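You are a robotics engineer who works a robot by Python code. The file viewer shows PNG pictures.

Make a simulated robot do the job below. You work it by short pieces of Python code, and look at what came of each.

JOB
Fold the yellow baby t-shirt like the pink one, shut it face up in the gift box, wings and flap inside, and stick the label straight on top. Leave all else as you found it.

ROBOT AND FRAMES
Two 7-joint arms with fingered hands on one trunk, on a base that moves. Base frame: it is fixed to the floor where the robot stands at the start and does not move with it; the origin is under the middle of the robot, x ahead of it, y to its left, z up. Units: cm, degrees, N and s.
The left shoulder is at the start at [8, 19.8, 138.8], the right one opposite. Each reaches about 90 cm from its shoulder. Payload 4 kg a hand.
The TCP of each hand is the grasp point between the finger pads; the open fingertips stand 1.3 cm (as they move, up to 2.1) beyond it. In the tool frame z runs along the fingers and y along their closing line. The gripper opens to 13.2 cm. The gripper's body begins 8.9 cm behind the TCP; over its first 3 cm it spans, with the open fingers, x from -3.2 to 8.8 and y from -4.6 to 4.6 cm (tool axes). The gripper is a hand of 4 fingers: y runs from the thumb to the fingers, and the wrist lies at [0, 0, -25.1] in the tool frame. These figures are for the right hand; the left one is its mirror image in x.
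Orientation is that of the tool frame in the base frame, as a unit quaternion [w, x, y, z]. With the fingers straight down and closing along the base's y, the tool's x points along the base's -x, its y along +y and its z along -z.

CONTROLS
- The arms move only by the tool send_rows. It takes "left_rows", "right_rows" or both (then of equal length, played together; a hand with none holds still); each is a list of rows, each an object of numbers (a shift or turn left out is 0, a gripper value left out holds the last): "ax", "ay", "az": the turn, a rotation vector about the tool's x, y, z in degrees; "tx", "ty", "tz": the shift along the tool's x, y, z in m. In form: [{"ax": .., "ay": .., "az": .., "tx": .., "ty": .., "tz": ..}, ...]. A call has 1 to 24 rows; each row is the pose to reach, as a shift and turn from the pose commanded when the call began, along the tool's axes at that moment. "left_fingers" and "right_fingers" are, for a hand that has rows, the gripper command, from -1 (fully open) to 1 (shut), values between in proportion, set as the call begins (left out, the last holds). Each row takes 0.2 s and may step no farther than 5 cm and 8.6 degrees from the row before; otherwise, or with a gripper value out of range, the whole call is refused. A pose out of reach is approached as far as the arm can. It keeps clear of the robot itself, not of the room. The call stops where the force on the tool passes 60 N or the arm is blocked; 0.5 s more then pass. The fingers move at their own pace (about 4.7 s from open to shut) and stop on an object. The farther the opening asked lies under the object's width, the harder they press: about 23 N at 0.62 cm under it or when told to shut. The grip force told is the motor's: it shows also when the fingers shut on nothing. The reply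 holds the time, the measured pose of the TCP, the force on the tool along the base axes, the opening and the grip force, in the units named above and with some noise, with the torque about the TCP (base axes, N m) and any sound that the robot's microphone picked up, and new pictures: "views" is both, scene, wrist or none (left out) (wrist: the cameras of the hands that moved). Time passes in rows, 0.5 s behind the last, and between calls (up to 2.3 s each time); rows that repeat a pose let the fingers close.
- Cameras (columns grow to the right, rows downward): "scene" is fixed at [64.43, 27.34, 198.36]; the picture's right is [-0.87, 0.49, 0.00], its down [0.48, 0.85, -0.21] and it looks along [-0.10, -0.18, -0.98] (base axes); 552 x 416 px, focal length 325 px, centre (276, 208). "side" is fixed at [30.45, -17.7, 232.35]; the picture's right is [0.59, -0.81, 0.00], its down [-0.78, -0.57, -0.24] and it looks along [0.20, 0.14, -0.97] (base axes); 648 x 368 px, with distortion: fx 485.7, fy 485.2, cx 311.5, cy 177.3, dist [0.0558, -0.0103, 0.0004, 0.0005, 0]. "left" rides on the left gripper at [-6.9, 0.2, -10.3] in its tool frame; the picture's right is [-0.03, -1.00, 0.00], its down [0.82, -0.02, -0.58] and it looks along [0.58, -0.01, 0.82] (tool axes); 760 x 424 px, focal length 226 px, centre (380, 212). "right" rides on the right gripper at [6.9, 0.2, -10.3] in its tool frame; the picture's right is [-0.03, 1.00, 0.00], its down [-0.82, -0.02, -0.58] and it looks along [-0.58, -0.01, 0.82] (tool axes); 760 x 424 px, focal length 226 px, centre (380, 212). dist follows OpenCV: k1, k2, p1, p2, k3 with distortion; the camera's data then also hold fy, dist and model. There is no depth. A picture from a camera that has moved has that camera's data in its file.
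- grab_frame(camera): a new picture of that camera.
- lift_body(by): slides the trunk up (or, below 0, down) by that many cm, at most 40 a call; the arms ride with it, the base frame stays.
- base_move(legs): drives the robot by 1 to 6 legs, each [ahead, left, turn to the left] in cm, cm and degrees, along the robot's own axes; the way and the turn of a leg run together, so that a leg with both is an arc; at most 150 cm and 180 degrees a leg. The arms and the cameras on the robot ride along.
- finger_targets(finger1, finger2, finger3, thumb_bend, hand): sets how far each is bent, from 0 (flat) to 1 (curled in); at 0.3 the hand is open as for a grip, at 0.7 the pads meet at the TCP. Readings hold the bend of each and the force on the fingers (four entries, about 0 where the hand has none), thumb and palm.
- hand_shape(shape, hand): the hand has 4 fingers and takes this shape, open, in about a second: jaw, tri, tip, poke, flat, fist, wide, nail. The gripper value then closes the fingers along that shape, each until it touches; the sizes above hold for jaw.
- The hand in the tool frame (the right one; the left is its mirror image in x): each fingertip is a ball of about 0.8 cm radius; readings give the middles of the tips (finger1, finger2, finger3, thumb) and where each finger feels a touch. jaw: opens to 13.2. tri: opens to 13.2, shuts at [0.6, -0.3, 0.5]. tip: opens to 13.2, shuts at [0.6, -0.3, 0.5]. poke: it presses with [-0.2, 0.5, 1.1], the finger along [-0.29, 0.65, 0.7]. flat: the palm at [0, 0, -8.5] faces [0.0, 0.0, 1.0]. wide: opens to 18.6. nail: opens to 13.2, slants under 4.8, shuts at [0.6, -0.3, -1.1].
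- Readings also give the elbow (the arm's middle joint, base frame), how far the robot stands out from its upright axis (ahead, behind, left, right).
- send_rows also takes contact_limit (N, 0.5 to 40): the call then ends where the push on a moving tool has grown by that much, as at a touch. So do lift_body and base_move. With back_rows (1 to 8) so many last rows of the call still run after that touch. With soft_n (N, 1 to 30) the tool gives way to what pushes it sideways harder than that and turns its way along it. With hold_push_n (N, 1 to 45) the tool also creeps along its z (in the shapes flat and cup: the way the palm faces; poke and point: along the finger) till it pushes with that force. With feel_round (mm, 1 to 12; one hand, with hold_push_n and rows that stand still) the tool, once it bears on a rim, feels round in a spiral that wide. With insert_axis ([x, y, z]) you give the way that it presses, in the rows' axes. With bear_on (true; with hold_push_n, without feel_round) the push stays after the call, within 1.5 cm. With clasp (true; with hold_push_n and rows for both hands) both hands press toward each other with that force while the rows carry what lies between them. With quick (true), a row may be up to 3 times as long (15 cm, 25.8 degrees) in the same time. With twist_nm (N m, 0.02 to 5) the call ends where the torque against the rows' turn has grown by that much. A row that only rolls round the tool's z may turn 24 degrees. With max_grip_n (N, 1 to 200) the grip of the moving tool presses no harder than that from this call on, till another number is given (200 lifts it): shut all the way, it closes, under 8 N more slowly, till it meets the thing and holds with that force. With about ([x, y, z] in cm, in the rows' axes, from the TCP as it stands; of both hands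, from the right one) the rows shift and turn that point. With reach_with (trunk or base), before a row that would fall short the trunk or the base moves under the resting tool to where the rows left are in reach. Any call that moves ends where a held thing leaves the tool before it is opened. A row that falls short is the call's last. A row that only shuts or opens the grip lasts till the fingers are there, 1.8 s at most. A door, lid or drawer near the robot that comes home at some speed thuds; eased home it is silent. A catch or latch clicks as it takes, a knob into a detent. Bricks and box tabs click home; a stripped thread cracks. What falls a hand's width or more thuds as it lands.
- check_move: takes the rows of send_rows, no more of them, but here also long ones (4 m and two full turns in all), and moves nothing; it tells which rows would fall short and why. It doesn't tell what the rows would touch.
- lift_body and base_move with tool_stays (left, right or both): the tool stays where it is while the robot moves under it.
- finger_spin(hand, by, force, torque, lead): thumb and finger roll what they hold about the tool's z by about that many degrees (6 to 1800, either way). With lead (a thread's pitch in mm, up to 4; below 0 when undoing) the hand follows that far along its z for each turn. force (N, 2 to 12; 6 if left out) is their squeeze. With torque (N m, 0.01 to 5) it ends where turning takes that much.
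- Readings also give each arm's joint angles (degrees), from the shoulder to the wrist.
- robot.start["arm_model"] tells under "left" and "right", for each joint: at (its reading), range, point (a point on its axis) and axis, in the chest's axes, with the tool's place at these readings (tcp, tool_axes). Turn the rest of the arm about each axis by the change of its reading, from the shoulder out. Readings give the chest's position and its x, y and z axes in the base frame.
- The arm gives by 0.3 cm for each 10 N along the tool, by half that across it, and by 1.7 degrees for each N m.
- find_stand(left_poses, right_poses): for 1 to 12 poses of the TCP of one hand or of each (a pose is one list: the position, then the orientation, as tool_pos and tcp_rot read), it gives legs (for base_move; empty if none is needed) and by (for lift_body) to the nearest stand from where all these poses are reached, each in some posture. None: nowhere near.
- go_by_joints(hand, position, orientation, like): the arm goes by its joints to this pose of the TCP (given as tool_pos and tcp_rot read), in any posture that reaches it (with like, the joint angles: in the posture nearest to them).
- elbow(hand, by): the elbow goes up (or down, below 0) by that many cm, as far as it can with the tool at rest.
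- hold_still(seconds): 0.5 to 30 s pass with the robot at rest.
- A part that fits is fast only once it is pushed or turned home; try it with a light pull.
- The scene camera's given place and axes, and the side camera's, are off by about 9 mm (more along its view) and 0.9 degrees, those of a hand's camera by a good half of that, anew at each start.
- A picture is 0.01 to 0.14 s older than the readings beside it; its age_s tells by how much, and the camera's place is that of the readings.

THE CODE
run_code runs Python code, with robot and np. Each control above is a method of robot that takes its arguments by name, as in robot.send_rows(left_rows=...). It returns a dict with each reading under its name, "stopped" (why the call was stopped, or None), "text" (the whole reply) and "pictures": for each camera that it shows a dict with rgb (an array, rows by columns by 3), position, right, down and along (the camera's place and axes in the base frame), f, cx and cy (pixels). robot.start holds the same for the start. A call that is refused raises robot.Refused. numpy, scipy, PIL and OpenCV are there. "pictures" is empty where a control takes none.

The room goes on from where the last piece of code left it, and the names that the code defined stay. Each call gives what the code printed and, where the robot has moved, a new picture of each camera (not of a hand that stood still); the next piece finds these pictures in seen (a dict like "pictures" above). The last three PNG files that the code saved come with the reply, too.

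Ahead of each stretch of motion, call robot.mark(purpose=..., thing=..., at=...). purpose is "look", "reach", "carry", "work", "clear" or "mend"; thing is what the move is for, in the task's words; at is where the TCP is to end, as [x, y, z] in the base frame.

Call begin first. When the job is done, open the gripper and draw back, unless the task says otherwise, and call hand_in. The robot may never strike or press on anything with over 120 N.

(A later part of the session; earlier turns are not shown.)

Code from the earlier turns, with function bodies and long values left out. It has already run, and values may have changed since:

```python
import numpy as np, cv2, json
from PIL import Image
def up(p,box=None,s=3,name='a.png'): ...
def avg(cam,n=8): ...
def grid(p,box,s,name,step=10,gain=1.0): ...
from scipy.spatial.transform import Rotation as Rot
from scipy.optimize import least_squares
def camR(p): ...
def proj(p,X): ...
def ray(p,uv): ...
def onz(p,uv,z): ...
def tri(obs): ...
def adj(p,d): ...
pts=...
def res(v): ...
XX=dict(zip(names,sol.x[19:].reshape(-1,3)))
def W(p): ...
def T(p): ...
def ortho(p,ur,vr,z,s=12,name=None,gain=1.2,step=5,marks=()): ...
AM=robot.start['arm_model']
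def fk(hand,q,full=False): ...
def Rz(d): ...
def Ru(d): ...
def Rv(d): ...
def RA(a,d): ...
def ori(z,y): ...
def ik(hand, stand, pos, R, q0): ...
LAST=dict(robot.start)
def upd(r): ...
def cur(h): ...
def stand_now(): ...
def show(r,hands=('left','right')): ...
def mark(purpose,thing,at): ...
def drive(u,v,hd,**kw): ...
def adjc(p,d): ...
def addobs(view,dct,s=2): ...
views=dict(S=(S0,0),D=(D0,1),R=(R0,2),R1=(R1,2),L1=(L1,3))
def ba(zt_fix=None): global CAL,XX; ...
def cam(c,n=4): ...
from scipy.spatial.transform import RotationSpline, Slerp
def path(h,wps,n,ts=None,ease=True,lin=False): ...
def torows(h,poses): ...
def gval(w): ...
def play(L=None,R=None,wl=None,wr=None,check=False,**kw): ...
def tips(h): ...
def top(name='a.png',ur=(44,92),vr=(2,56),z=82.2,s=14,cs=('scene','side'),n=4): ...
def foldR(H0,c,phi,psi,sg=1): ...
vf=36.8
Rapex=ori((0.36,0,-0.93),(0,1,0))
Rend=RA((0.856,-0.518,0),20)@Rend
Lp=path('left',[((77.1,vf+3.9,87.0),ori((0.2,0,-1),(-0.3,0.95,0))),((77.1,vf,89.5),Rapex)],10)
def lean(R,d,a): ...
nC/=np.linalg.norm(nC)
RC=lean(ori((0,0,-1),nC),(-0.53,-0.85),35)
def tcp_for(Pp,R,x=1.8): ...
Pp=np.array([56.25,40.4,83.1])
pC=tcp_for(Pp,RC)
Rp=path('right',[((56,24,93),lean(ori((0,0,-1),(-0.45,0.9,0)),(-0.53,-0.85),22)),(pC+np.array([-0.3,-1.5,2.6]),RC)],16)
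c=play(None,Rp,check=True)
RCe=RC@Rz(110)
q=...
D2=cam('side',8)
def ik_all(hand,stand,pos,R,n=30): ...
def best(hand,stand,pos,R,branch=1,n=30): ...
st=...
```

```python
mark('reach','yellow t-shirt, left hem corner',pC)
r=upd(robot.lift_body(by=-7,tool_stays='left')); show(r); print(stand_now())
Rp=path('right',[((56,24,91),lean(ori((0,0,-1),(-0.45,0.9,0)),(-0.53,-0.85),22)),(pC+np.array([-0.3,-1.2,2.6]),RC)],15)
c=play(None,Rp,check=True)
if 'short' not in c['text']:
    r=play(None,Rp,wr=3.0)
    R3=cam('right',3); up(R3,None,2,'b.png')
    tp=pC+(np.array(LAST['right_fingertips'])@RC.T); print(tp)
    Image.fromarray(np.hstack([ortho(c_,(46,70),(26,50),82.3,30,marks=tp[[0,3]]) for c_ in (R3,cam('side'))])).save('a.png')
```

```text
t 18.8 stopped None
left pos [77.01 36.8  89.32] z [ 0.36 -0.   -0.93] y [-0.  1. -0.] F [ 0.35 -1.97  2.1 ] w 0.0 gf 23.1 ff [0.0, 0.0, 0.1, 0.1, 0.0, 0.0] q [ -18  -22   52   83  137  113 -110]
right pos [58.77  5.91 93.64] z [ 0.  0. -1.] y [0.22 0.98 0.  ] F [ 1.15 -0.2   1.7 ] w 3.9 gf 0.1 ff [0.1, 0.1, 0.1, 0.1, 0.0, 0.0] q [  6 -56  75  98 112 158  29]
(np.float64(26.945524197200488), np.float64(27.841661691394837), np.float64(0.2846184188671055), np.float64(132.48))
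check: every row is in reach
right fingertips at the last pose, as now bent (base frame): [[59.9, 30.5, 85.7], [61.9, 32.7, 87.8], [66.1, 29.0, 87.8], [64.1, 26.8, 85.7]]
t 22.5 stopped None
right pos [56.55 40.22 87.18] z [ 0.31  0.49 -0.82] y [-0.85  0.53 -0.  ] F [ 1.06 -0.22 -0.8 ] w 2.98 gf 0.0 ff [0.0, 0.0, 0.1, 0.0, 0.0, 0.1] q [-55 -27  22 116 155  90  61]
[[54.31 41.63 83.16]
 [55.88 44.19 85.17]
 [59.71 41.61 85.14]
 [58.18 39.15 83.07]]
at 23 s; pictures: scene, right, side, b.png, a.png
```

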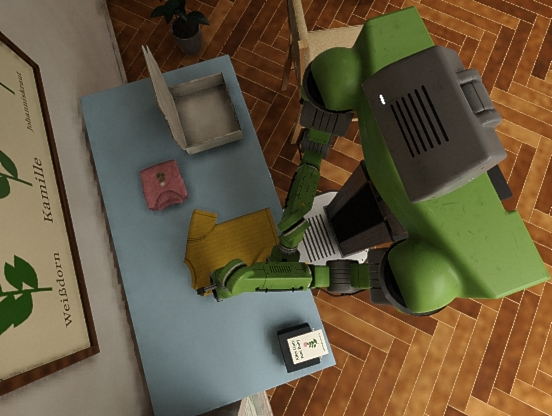

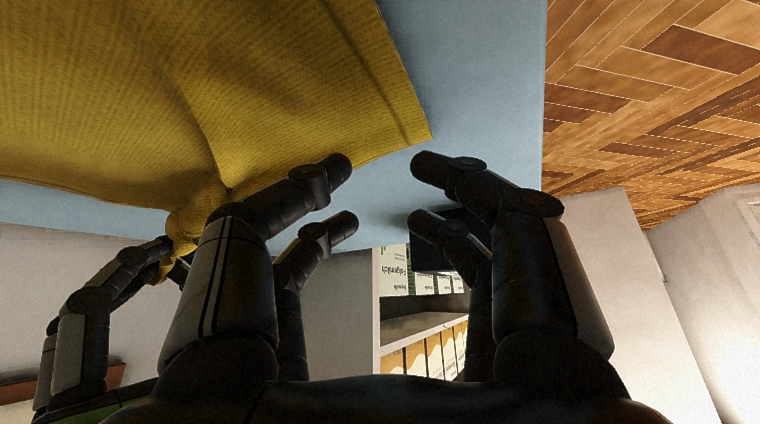

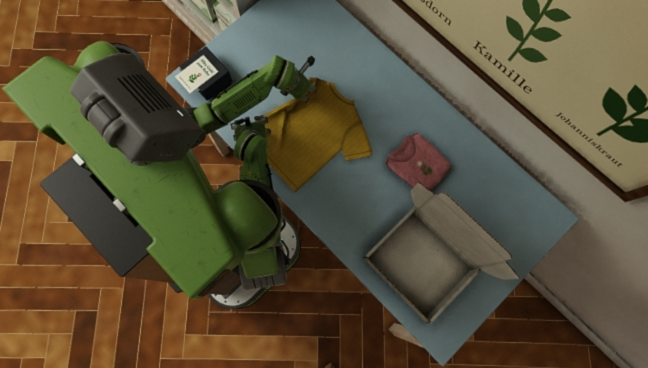

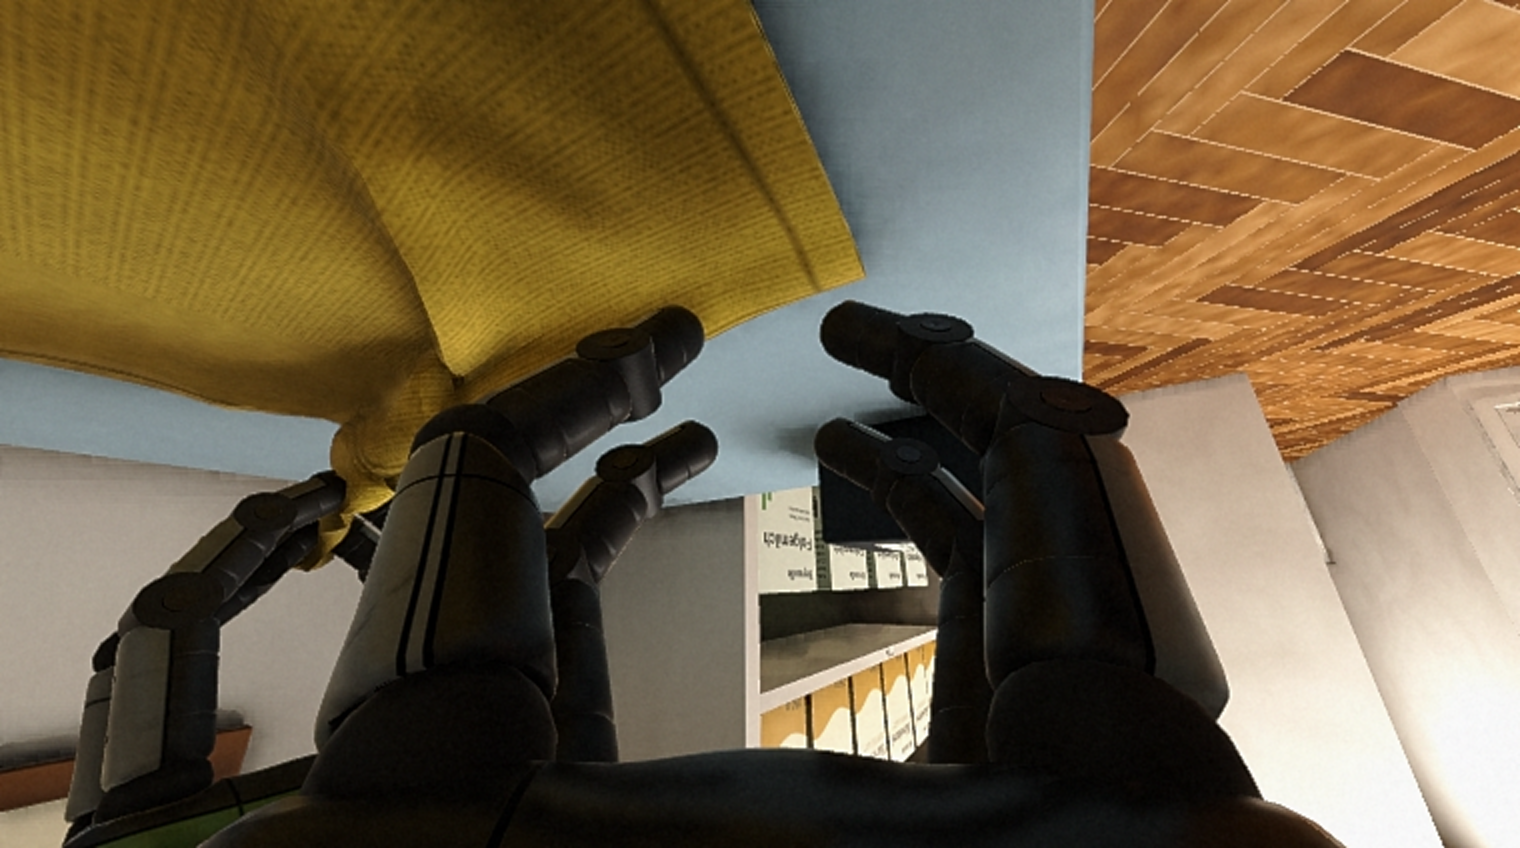

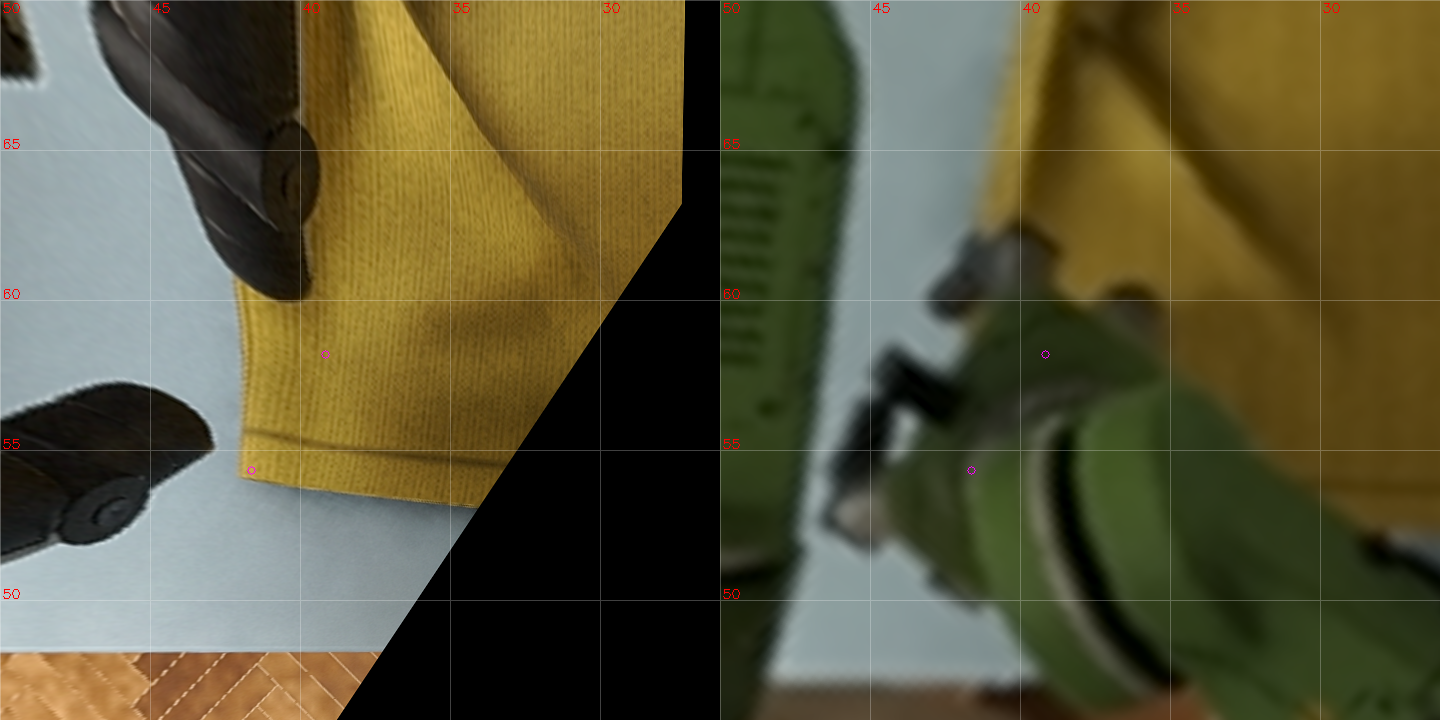

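```python
def overlay(p,X,box,s,name,rad=None,lines=None,gain=1.6):
    im=p['f32'] if 'f32' in p else p['rgb'].astype(np.float32)
    im=(255*(im[box[1]:box[3],box[0]:box[2]]/255)**(1/gain))
    im=cv2.resize(np.ascontiguousarray(im),None,fx=s,fy=s,interpolation=cv2.INTER_CUBIC).clip(0,255).astype(np.uint8)
    def px(X): return (proj(p,W(X))-np.array(box[:2]))*s
    if X is not None:
      for x,uv in zip(X,px(np.array(X))):
        rr=3 if rad is None else int(rad*p['f']*s/((W(x)-p['position'])@p['along']))
        cv2.circle(im,(int(uv[0]),int(uv[1])),abs(rr),(255,0,255),1)
    for l in lines or []:
        l=np.array(l,float); l=np.vstack([np.linspace(l[i],l[i+1],12) for i in range(len(l)-1)])
        l=l[((W(l)-p['position'])@p['along'])>1]
        if len(l)>1: cv2.polylines(im,[px(l).clip(-1e4,1e4).astype(np.int32)],False,(255,0,0),1)
    if name: Image.fromarray(im).save(name)
    return im
L3=cam('left',3)
overlay(R3,tips('right'),(280,120,500,280),5,'a.png',0.8,gain=2)
overlay(L3,tips('left'),(280,120,500,280),5,'b.png',0.8,gain=2)
```

```text
at 23 s; pictures: a.png, b.png
```

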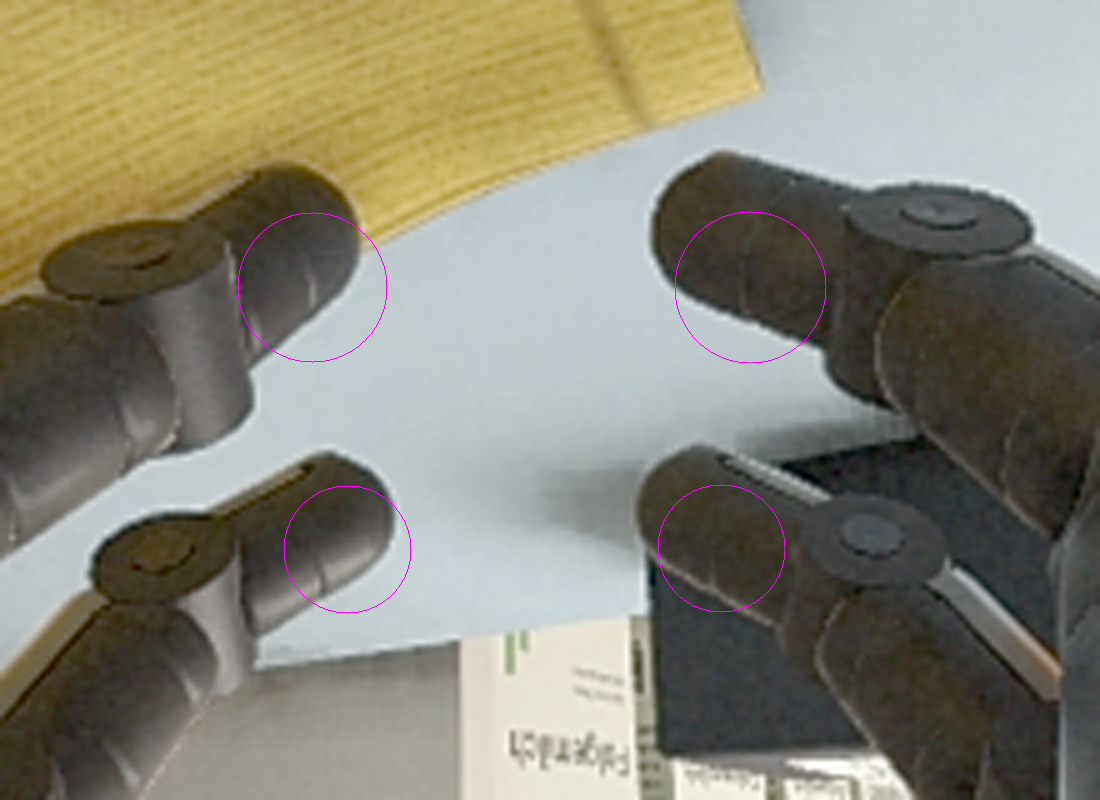

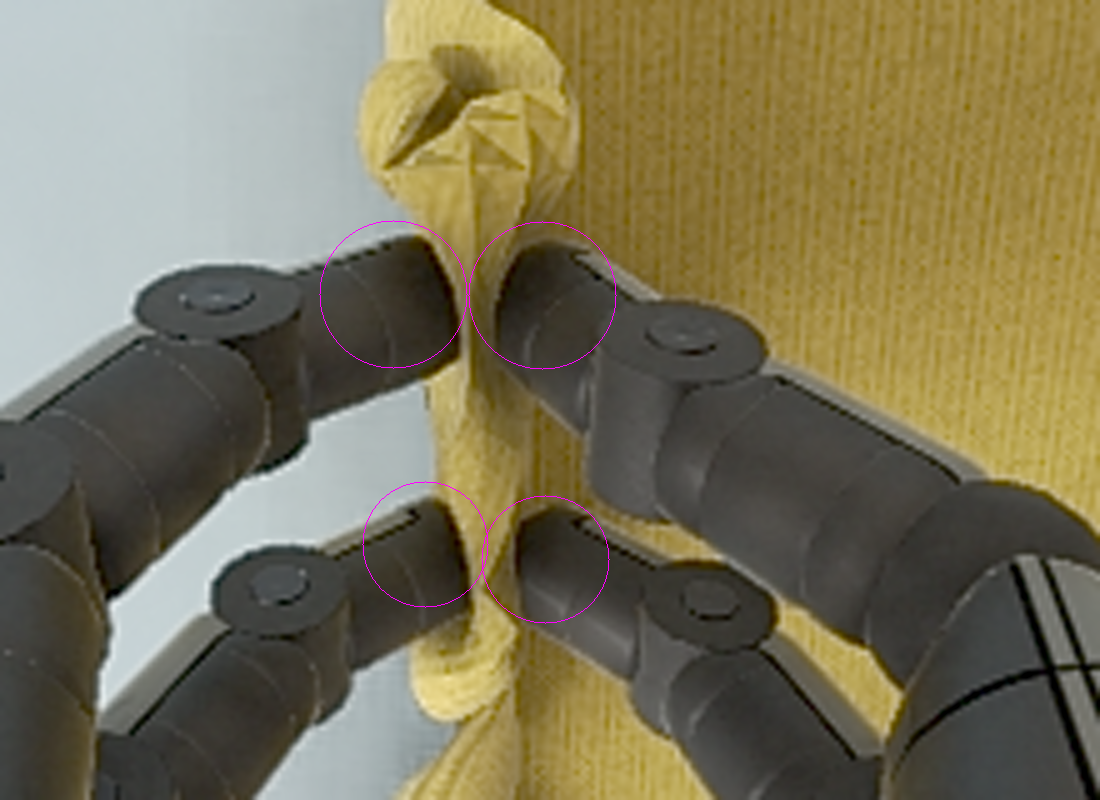

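```python
R3raw=avg('right',4); L3raw=avg('left',3)
known=[(R3raw,2,W(x),uv) for x,uv in zip(tips('right'),[(425.4,165.6),(420,221.6),(346.6,223),(337,167)])]
tl=proj(adjc(L3raw,CAL['left']),W(tips('left')))+np.array([0,2.0])
known+=[(L3raw,3,W(x),uv) for x,uv in zip(tips('left'),tl)]
def ba(zt_fix=None):
    global CAL,XX
    names=list(pts); X0=np.array([XX[n] if n in XX else tri([(views[c][0],uv) for c,uv in pts[n].items()]) for n in names])
    flat=[i for i,n in enumerate(names) if n[:3] in('hem','slR','slL','pit','col')]
    tab=[i for i,n in enumerate(names) if n in('tFL','tFR','tBR','bFLb','dspBRb')]
    def res(v):
        d=v[:24].reshape(4,6); zt=v[24]; X=v[25:].reshape(-1,3); r=[]
        cc={c:adjc(p,d[i]) for c,(p,i) in views.items()}
        for n,x in zip(names,X):
            for c,uv in pts[n].items(): r+=list((proj(cc[c],x)[0]-uv)/(0.6 if c in 'SD' else 1.2))
        for p,i,x,uv in known: r+=list((proj(adjc(p,d[i]),x)[0]-uv)/1.2)
        for i,s in enumerate((1,1,0.55,0.55)): r+=list(d[i,:3]/(0.6*s))+list(d[i,3:]/(0.55*s))
        r+=list((X[flat,2]-zt-0.25)/0.1)+list((X[tab,2]-zt)/0.1)
        if zt_fix: r.append((zt-zt_fix)/0.1)
        return np.array(r)
    sol=least_squares(res,np.r_[np.zeros(24),82,X0.ravel()],loss='soft_l1')
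    CAL=dict(zip(('scene','side','right','left'),sol.x[:24].reshape(4,6))); XX=dict(zip(names,sol.x[25:].reshape(-1,3)))
    print(sol.cost,sol.x[:24].reshape(4,6),sol.x[24])
    for n in names: print(n,T(XX[n]))
    return sol.x[24]
ZT=ba(82.0)
R3=adjc(R3raw,CAL['right'])
print('corner',T(onz(R3,(432.3,137.7),82.3)),'edge',T(onz(R3,(545,100),82.0)))
```

```text
32.95727625512815 [[ 0.81  0.64 -1.69 -0.33  0.05 -0.51]
 [ 0.11 -0.37  0.68  0.19 -0.01  0.02]
 [-0.11  0.26  0.06  0.03 -0.04  0.04]
 [-0.02 -0.42 -0.46  0.32 -0.14 -1.07]] 82.05442719471222
hemR [52.19 15.16 82.27]
hemL [52.15 41.92 82.34]
slRt [78.31  6.95 82.29]
slRl [70.98 11.43 82.32]
pitR [72.64 15.17 82.3 ]
pitL [72.47 42.12 82.28]
slLl [70.99 45.67 82.35]
slLt [78.44 50.21 82.31]
colR [87.62 23.9  82.32]
colL [87.48 33.31 82.3 ]
tFL [47.87 73.84 82.05]
tFR [ 48.26 -50.65  82.06]
tBR [109.8  -50.34  82.06]
labTR [60.91 59.82 89.45]
labBR [49.35 60.37 89.39]
labBL [49.68 67.94 89.76]
labTL [61.18 67.67 89.38]
bFRt [ 53.3  -38.99  88.69]
bFLt [ 53.41 -13.66  88.61]
bFLb [ 53.32 -13.59  82.09]
bBLt [ 74.9 -13.7  88.3]
flower [87.15 -4.99 83.53]
dspBRb [63.49 57.85 82.04]
dspBRt [63.34 57.82 89.11]
dspBLt [63.88 69.46 89.2 ]
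corner [54.21 42.83 82.3 ] edge [47.99 43.67 82.  ]
at 23 s; pictures: none, as the robot has not moved
```

```python
Pp=np.array([56.65,40.6,83.1]); pC=tcp_for(Pp,RC)
Z=np.array([0,0,1.])
Rp=path('right',[(pC+0.7*Z,RC)],5)+[(pC+dz*Z,RC) for dz in (0.45,0.25,0.1,-0.05,-0.2,-0.35)]
c=play(None,Rp,check=True)
if 'short' not in c['text']:
    r=play(None,Rp,contact_limit=5)
    print(tips('right'))
    up(cam('right',2),(200,0,600,280),3.5,'a.png')
```

```text
check: every row is in reach
right fingertips at the last pose, as now bent (base frame): [[61.3, 31.4, 82.7], [63.2, 33.6, 84.8], [66.7, 30.5, 84.8], [64.7, 28.3, 82.7]]
t 25.3 stopped stopped in row 11 (right hand): the force on the tool changed by as much as was asked; the commanded pose now lies on the row's line, as far along as the tool got
right pos [57.3  41.64 84.54] z [ 0.31  0.49 -0.82] y [-0.85  0.53 -0.  ] F [ 1.72 -0.5   3.4 ] w 2.98 gf 0.1 ff [0.1, 0.0, 0.0, 0.0, 0.1, 0.0] q [-55 -24  19 111 157  84  63]
[[54.88 41.87 83.14]
 [56.31 44.41 85.18]
 [60.14 41.83 85.14]
 [58.6  39.38 83.07]]
at 25 s; pictures: scene, right, side, a.png
```

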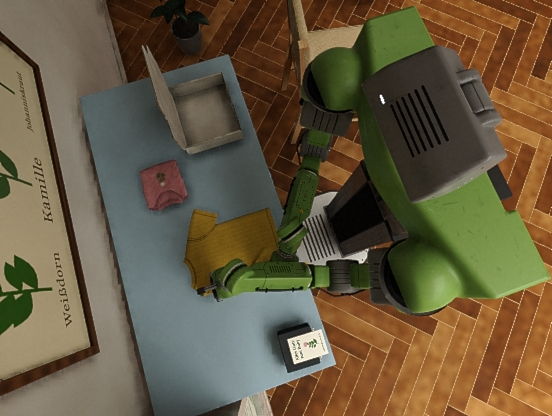

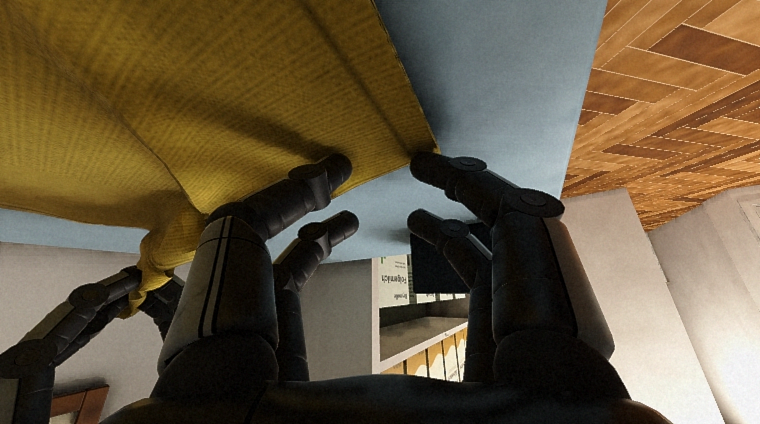

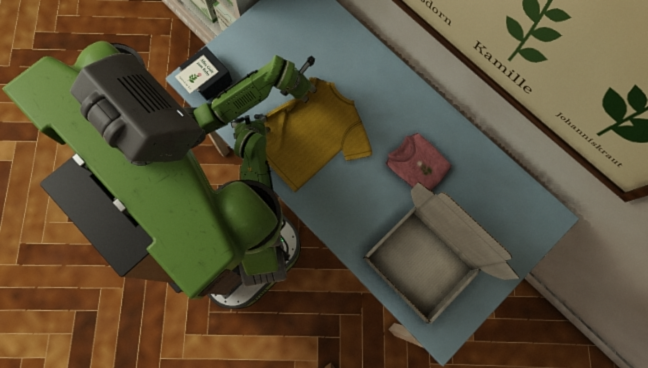

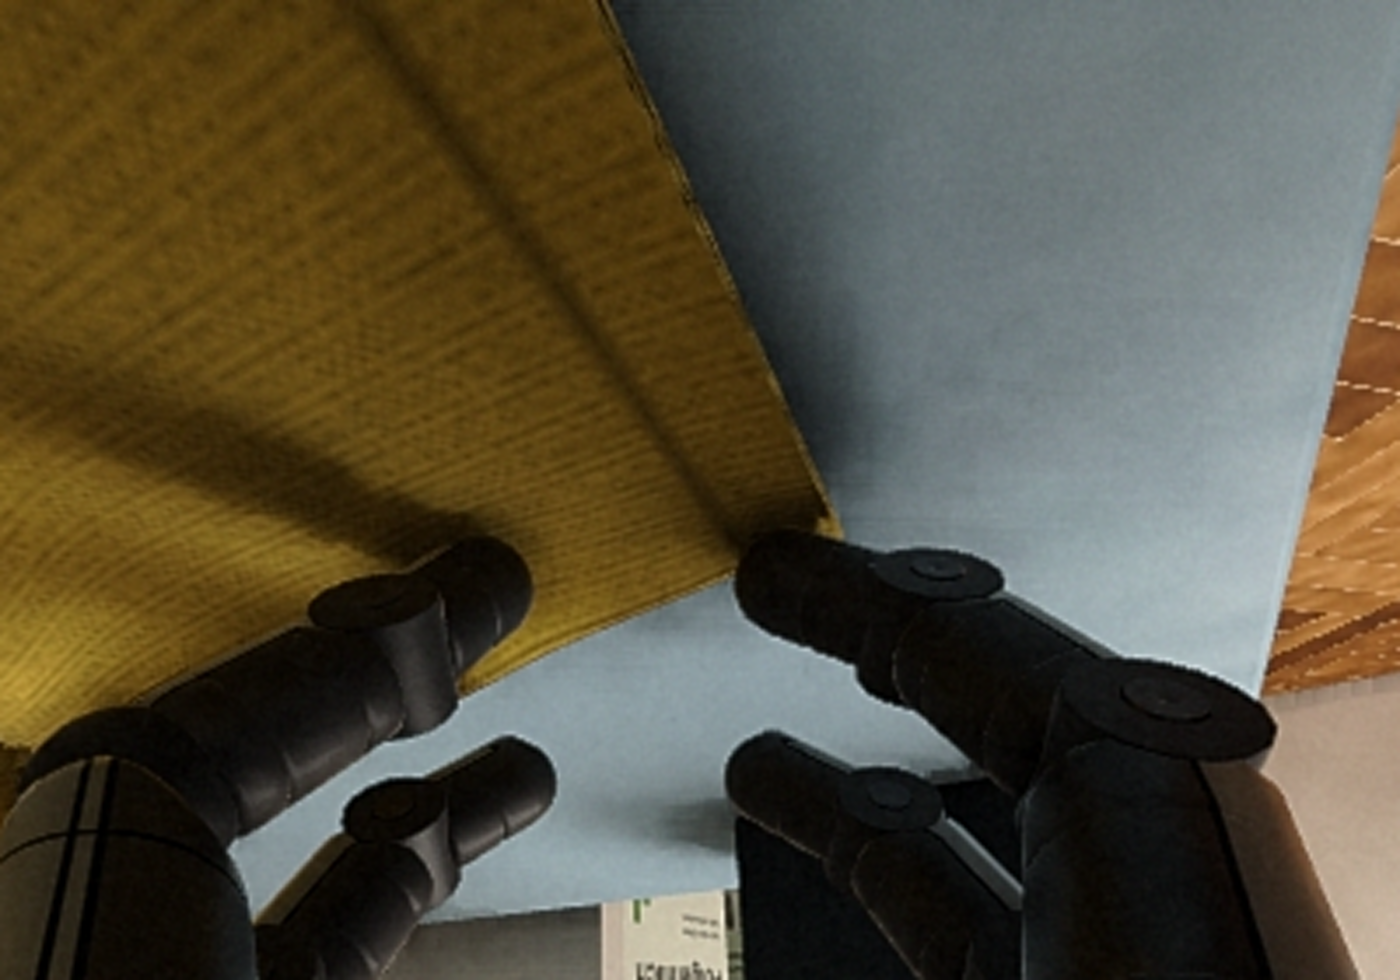

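```python
mark('work','yellow t-shirt, left hem corner',cur('right')[0])
p,R=cur('right')
r=play(None,[(p-0.06*Z,R)]*9,wr=0,hold_push_n=6.5)
print(tips('right'))
up(cam('right',2),(200,0,600,280),3.5,'a.png')
```

```text
t 29.1 stopped None
right pos [57.48 41.77 84.54] z [ 0.31  0.49 -0.82] y [-0.85  0.53 -0.  ] F [ 2.11 -2.67  7.4 ] w 0.0 gf 23.3 ff [0.2, 0.0, 0.0, 0.1, 1.4, 0.0] q [-55 -24  19 110 157  84  63]
[[56.21 41.14 83.04]
 [58.05 43.57 85.22]
 [58.8  42.97 85.16]
 [57.47 40.39 83.03]]
at 29 s; pictures: scene, right, side, a.png
```

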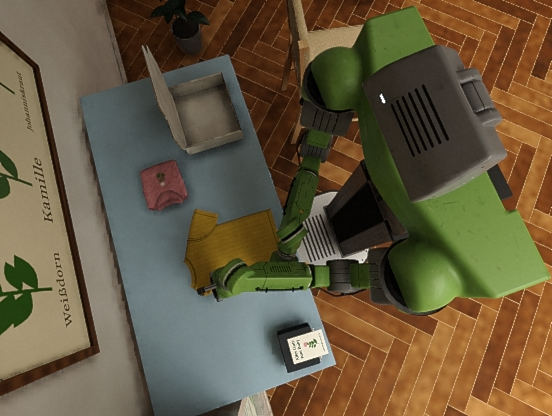

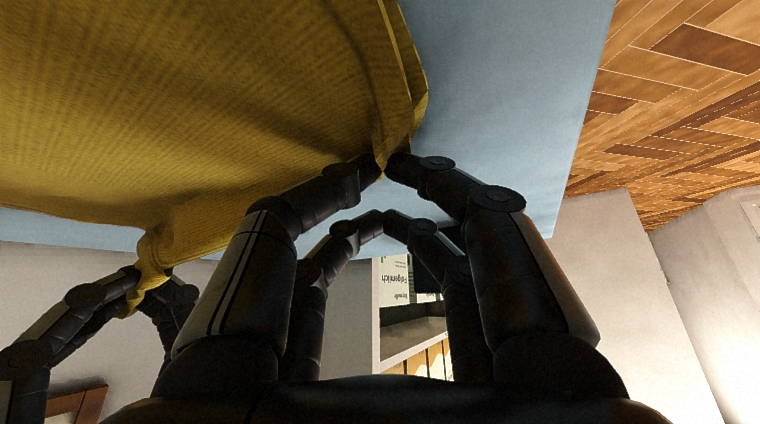

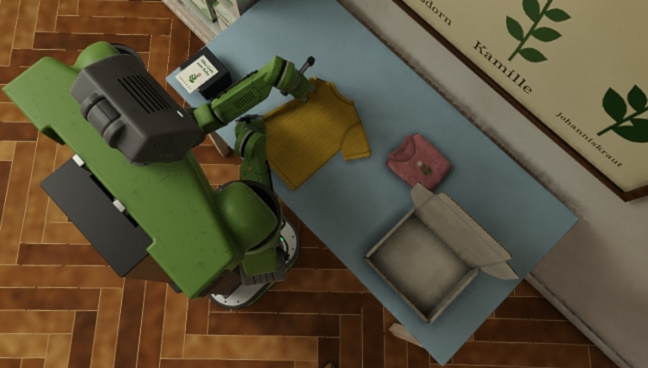

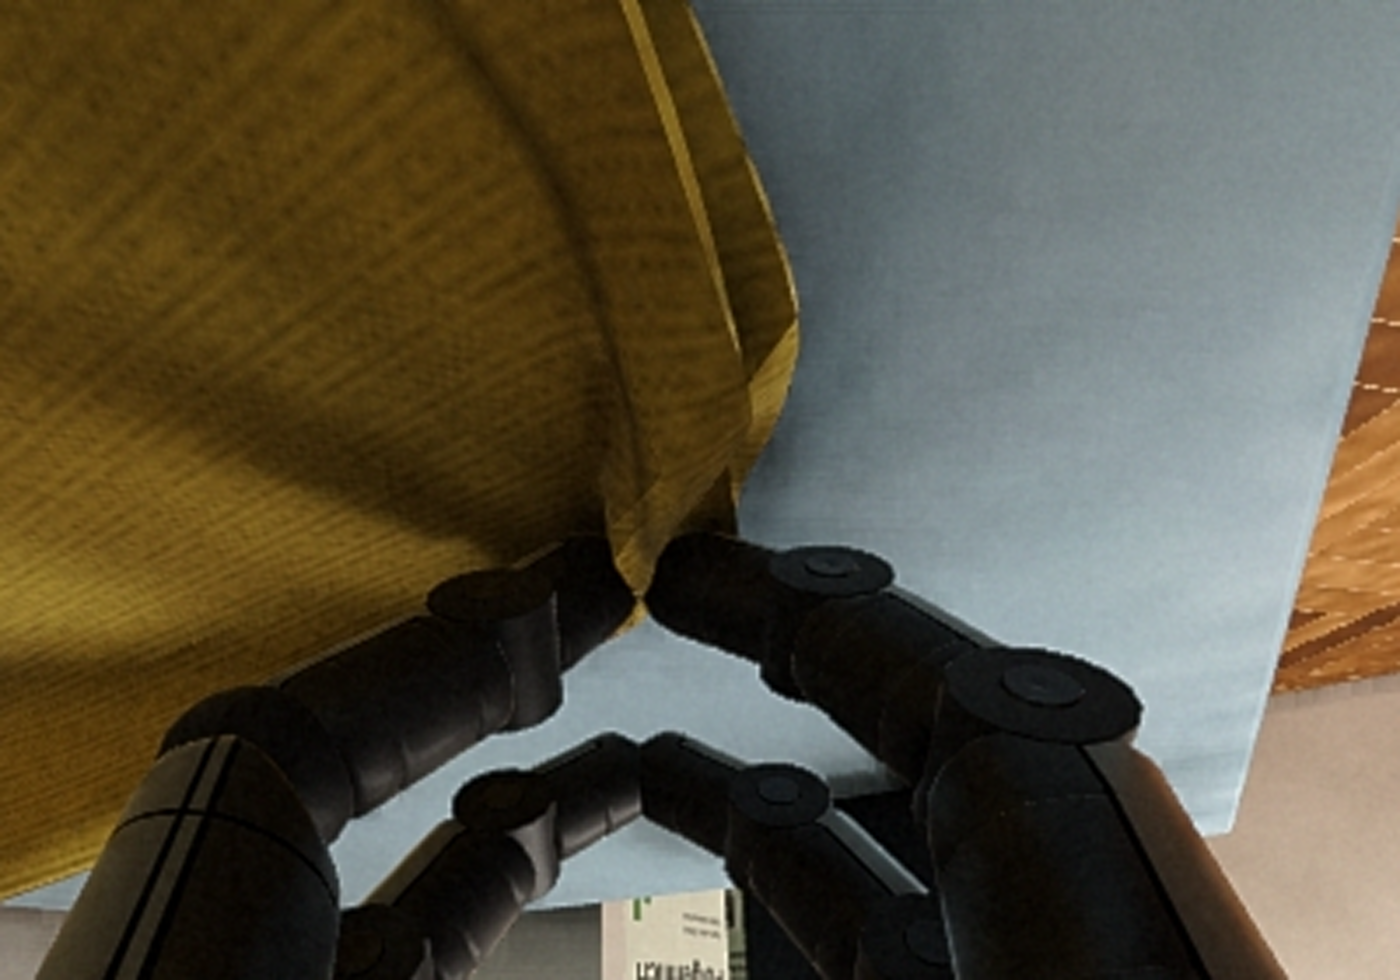

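```python
print(cur('left')[0],cur('right')[0],LAST['time_s'])
top('a.png'); top('b.png',cs=('left','right'))
```

```text
[76.95 36.8  89.27] [57.48 41.77 84.54] 29.1
at 29 s; pictures: a.png, b.png
```

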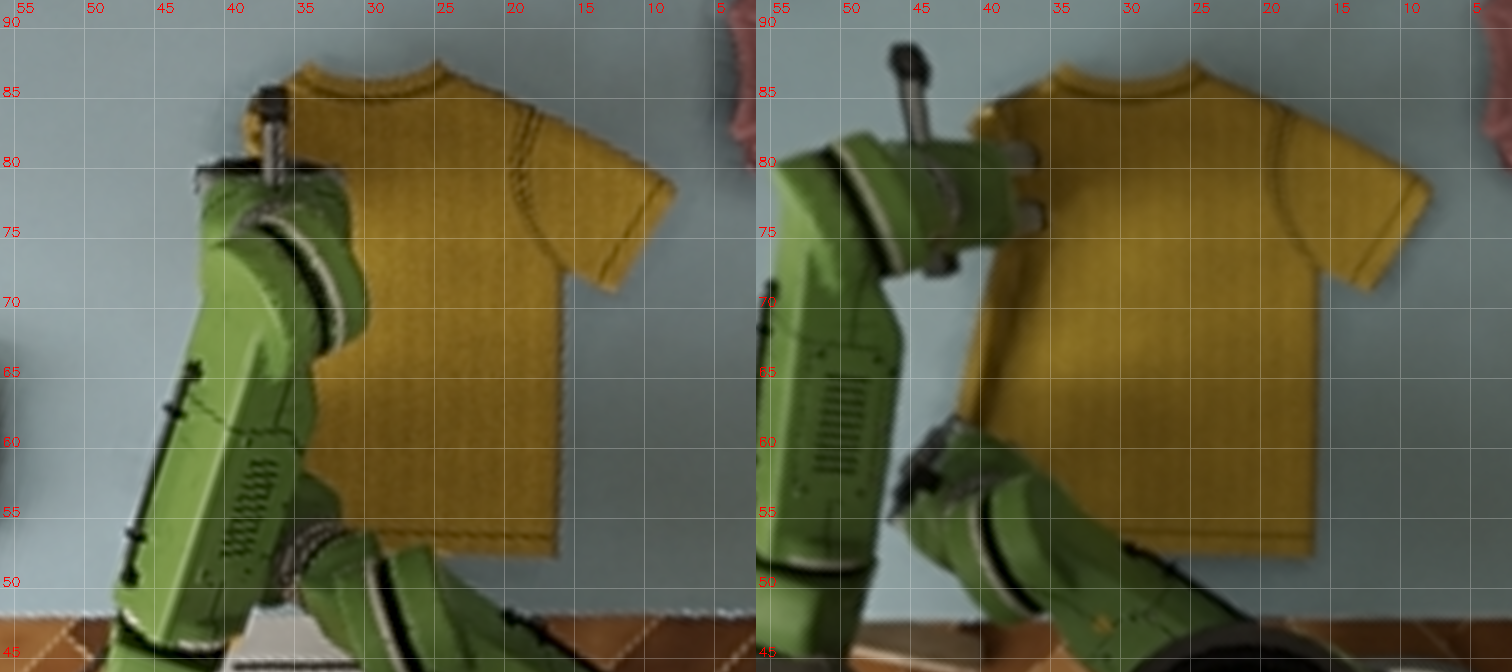

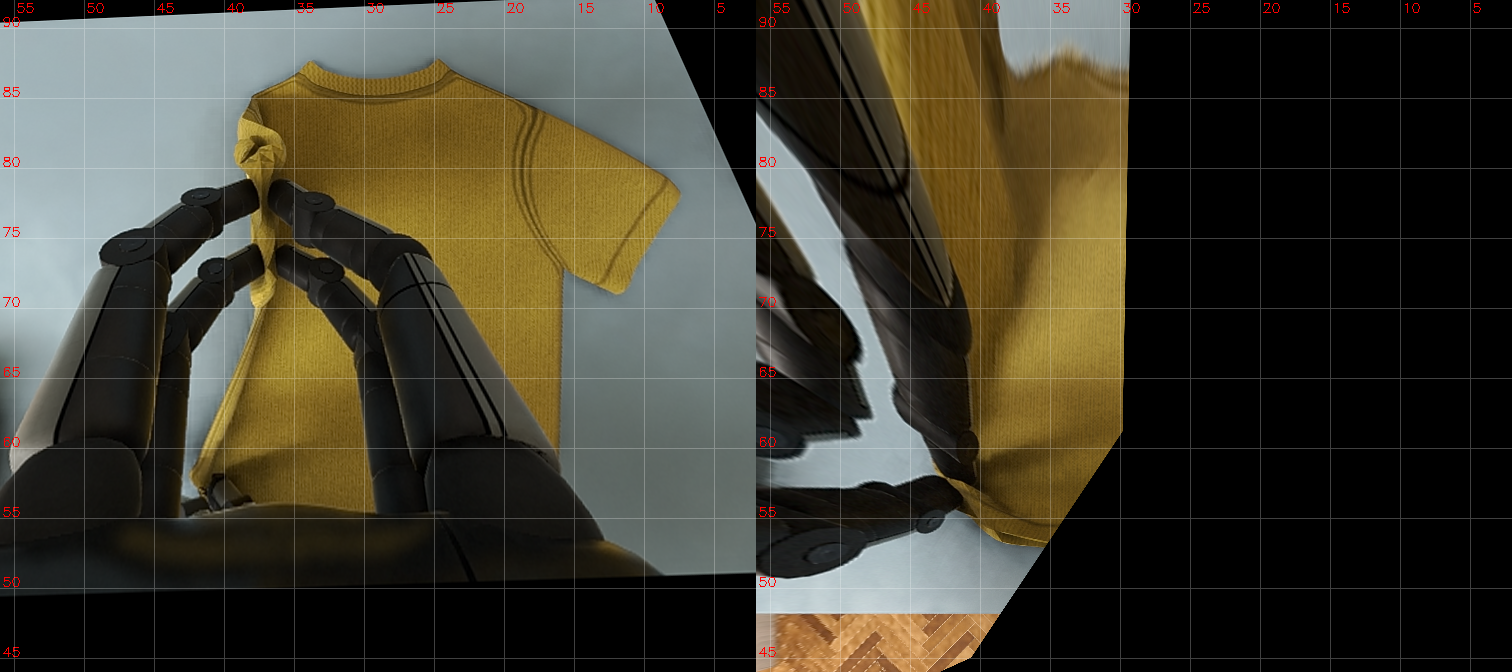

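```python
def RCf(ln,roll): return lean(ori((0,0,-1),nC),(-0.53,-0.85),ln)@Rz(roll)
mark('work','yellow t-shirt, left side fold',tcp_for((56.1,33.2,83.9),RCf(22,100)))
wp=[((56.5,39.2,84.9),RCf(34,22)),((56.2,36.9,86.1),RCf(30,52))]
Rp=path('right',[(tcp_for(p,R),R) for p,R in wp],9)
c=play(None,Rp,check=True)
if 'short' not in c['text']:
    r=play(None,Rp)
    print(tips('right'))
    up(cam('right',2),None,2,'a.png'); up(cam('left',2),None,2,'b.png'); top('c.png')
```

```text
check: every row is in reach
right fingertips at the last pose, as now bent (base frame): [[61.8, 27.1, 86.1], [65.2, 26.3, 87.1], [65.2, 25.4, 86.7], [61.8, 25.7, 85.4]]
t 31.3 stopped None
right pos [57.74 36.73 86.81] z [ 0.26  0.42 -0.87] y [-0.17  0.9   0.39] F [2.26 0.41 0.3 ] w 0.0 gf 10.3 ff [0.0, 0.0, 0.0, 0.0, 0.0, 0.0] q [-48 -27  22 117 155 100 102]
[[56.01 37.67 86.1 ]
 [59.5  37.54 87.03]
 [59.63 36.7  86.65]
 [56.26 36.17 85.38]]
at 31 s; pictures: scene, right, side, a.png, b.png, c.png
```

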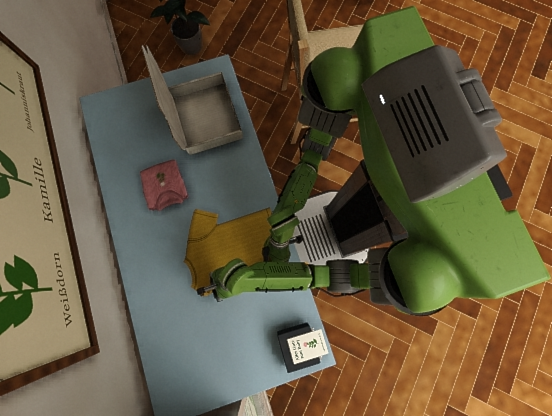

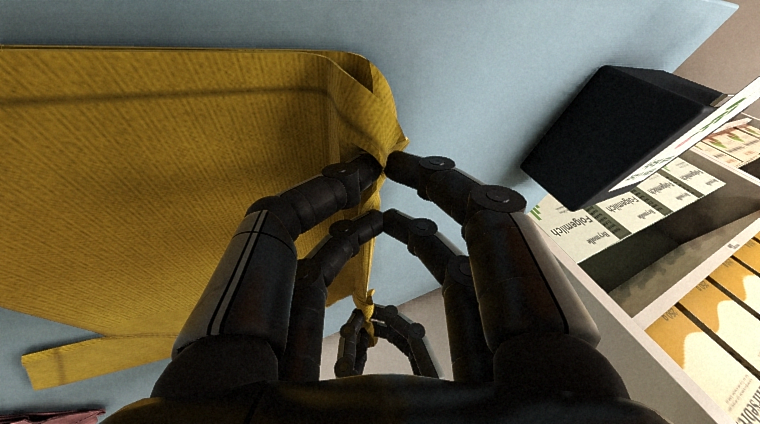

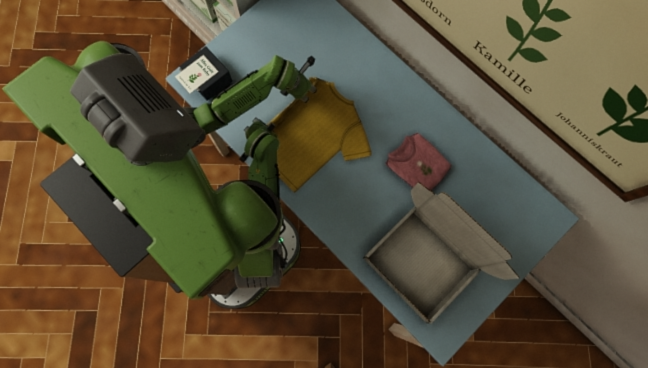

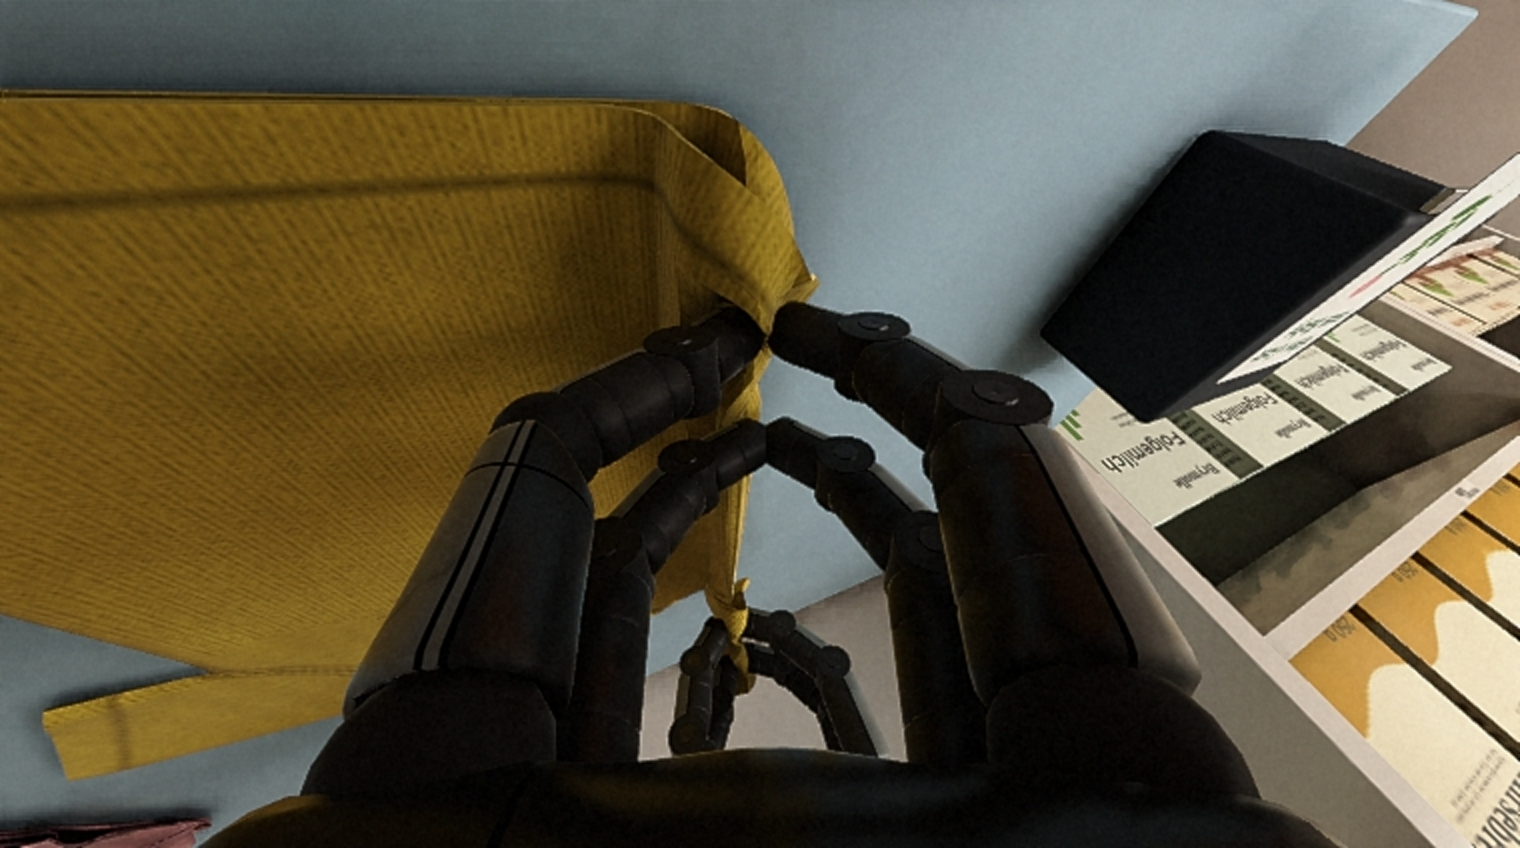

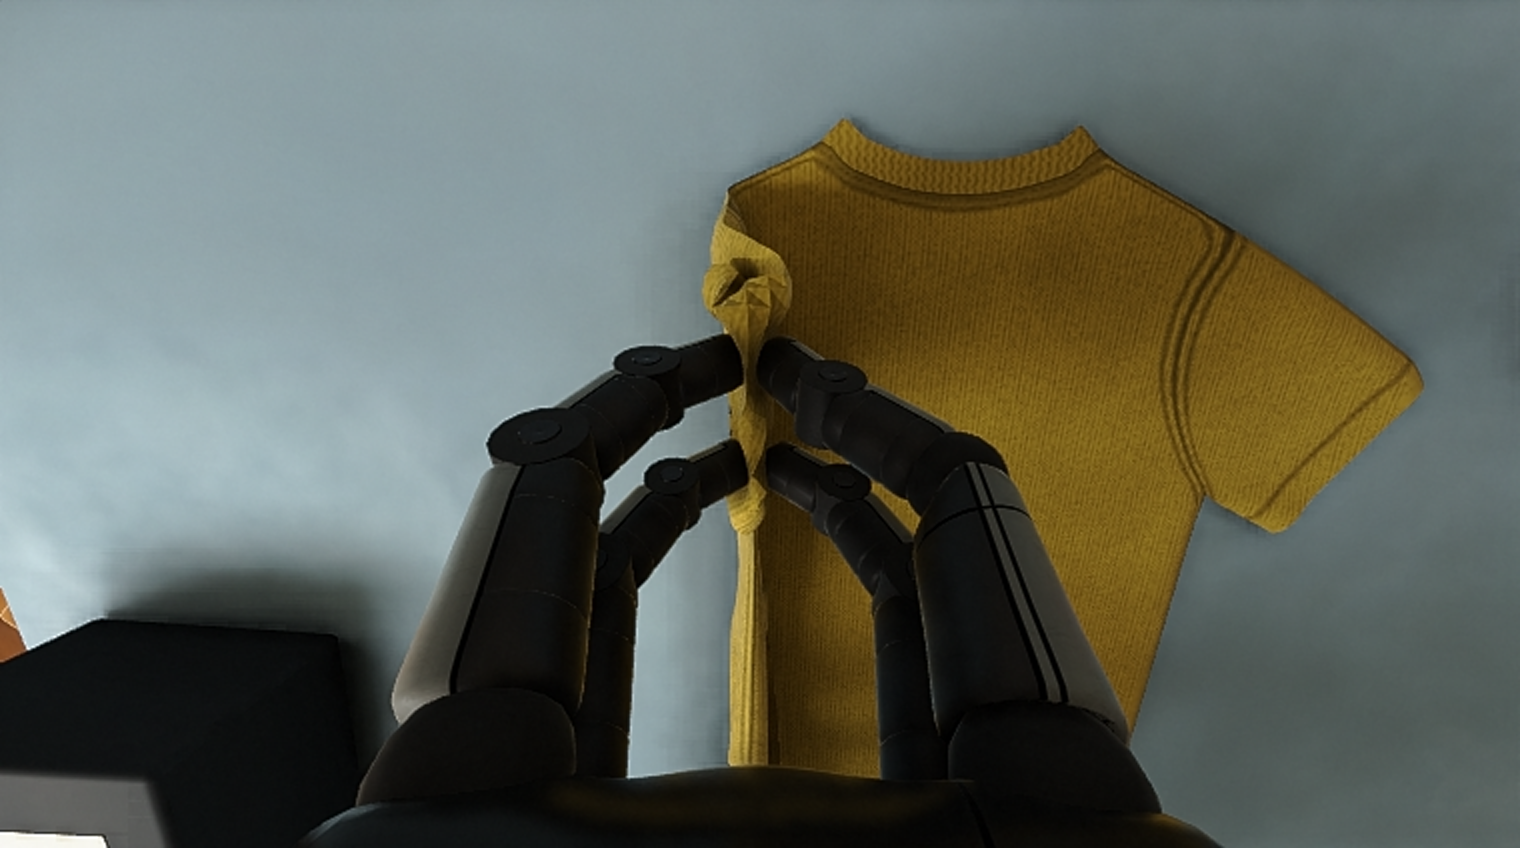

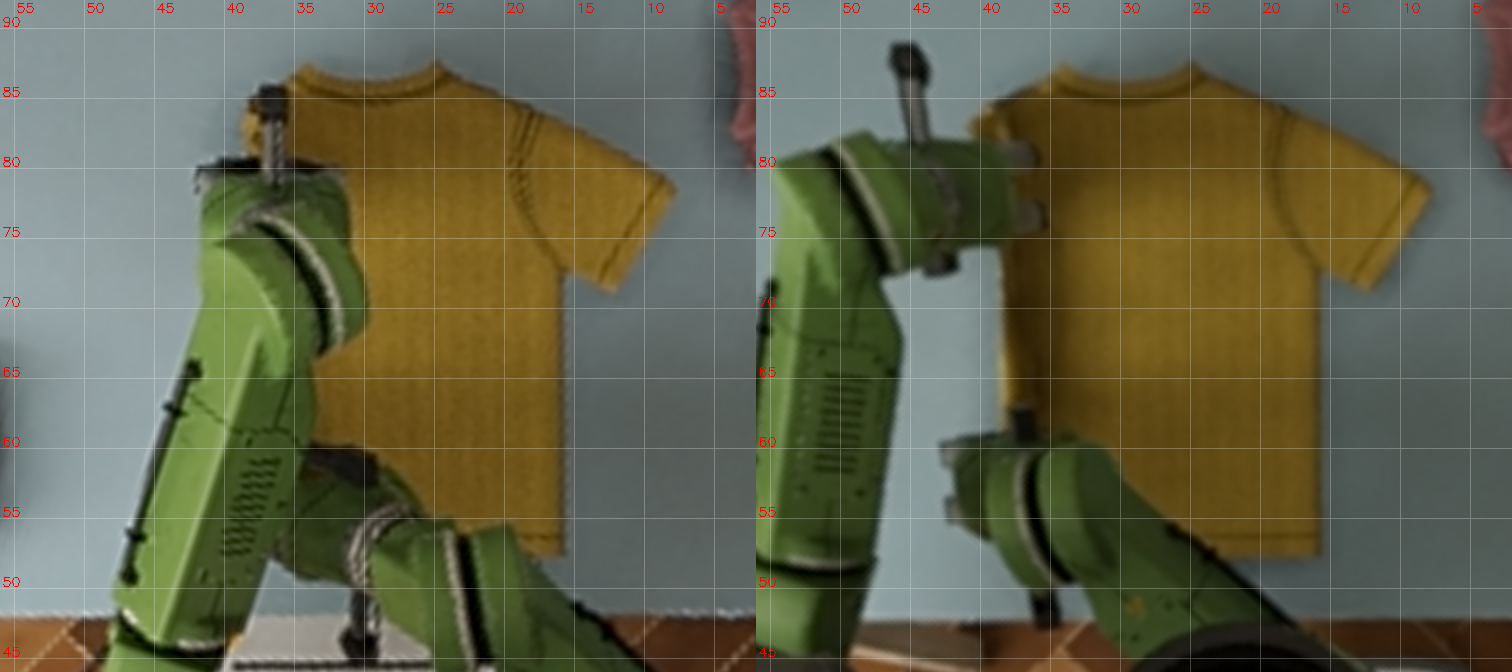

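```python
wp=[((56.15,34.7,85.4),RCf(26,78)),((56.1,32.9,84.0),RCf(22,100))]
Rp=path('right',[(tcp_for(p,R),R) for p,R in wp],11,ts=[0.5,1])
Rmid=Slerp([0,1],Rot.from_matrix([cur('left')[1],Rend]))(0.5).as_matrix()
Lp=path('left',[((77.1,32.9,87.6),Rmid),((77.2,29.6,84.4),Rend)],11,ts=[0.5,1])
c=play(Lp,Rp,check=True)
if 'short' not in c['text']:
    r=play(Lp,Rp)
    print(tips('right'),tips('left'))
    up(cam('right',2),None,2,'a.png'); up(cam('left',2),None,2,'b.png'); top('c.png',cs=('left','right'))
```

```text
check: every row is in reach
left fingertips at the last pose, as now bent (base frame): [[83.4, 15.2, 84.3], [80.5, 17.4, 84.1], [79.5, 16.3, 83.7], [82.5, 14.0, 83.8]]
right fingertips at the last pose, as now bent (base frame): [[61.6, 22.9, 84.2], [63.7, 19.9, 83.8], [62.9, 19.4, 83.5], [60.5, 22.0, 83.6]]
t 34.0 stopped None
left pos [77.17 29.58 84.41] z [ 0.18  0.3  -0.94] y [0.48 0.8  0.34] F [-0.09  0.49  2.  ] w 0.0 gf 23.7 ff [0.0, 0.0, 0.0, 0.0, 0.0, 0.0] q [ -34    0   49   49  118  122 -132]
right pos [57.38 31.5  84.34] z [ 0.21  0.32 -0.92] y [0.63 0.68 0.38] F [3.   0.84 1.2 ] w 0.0 gf 10.4 ff [0.0, 0.0, 0.0, 0.1, 0.0, 0.0] q [-42 -29  20 118 152 107 141]
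[[56.67 33.46 84.25]
 [59.17 30.87 83.86]
 [58.56 30.26 83.51]
 [55.74 32.41 83.63]] [[79.34 29.79 84.34]
 [76.15 31.41 84.09]
 [75.4  30.1  83.81]
 [78.62 28.46 83.82]]
at 34 s; pictures: scene, right, left, side, a.png, b.png, c.png
```

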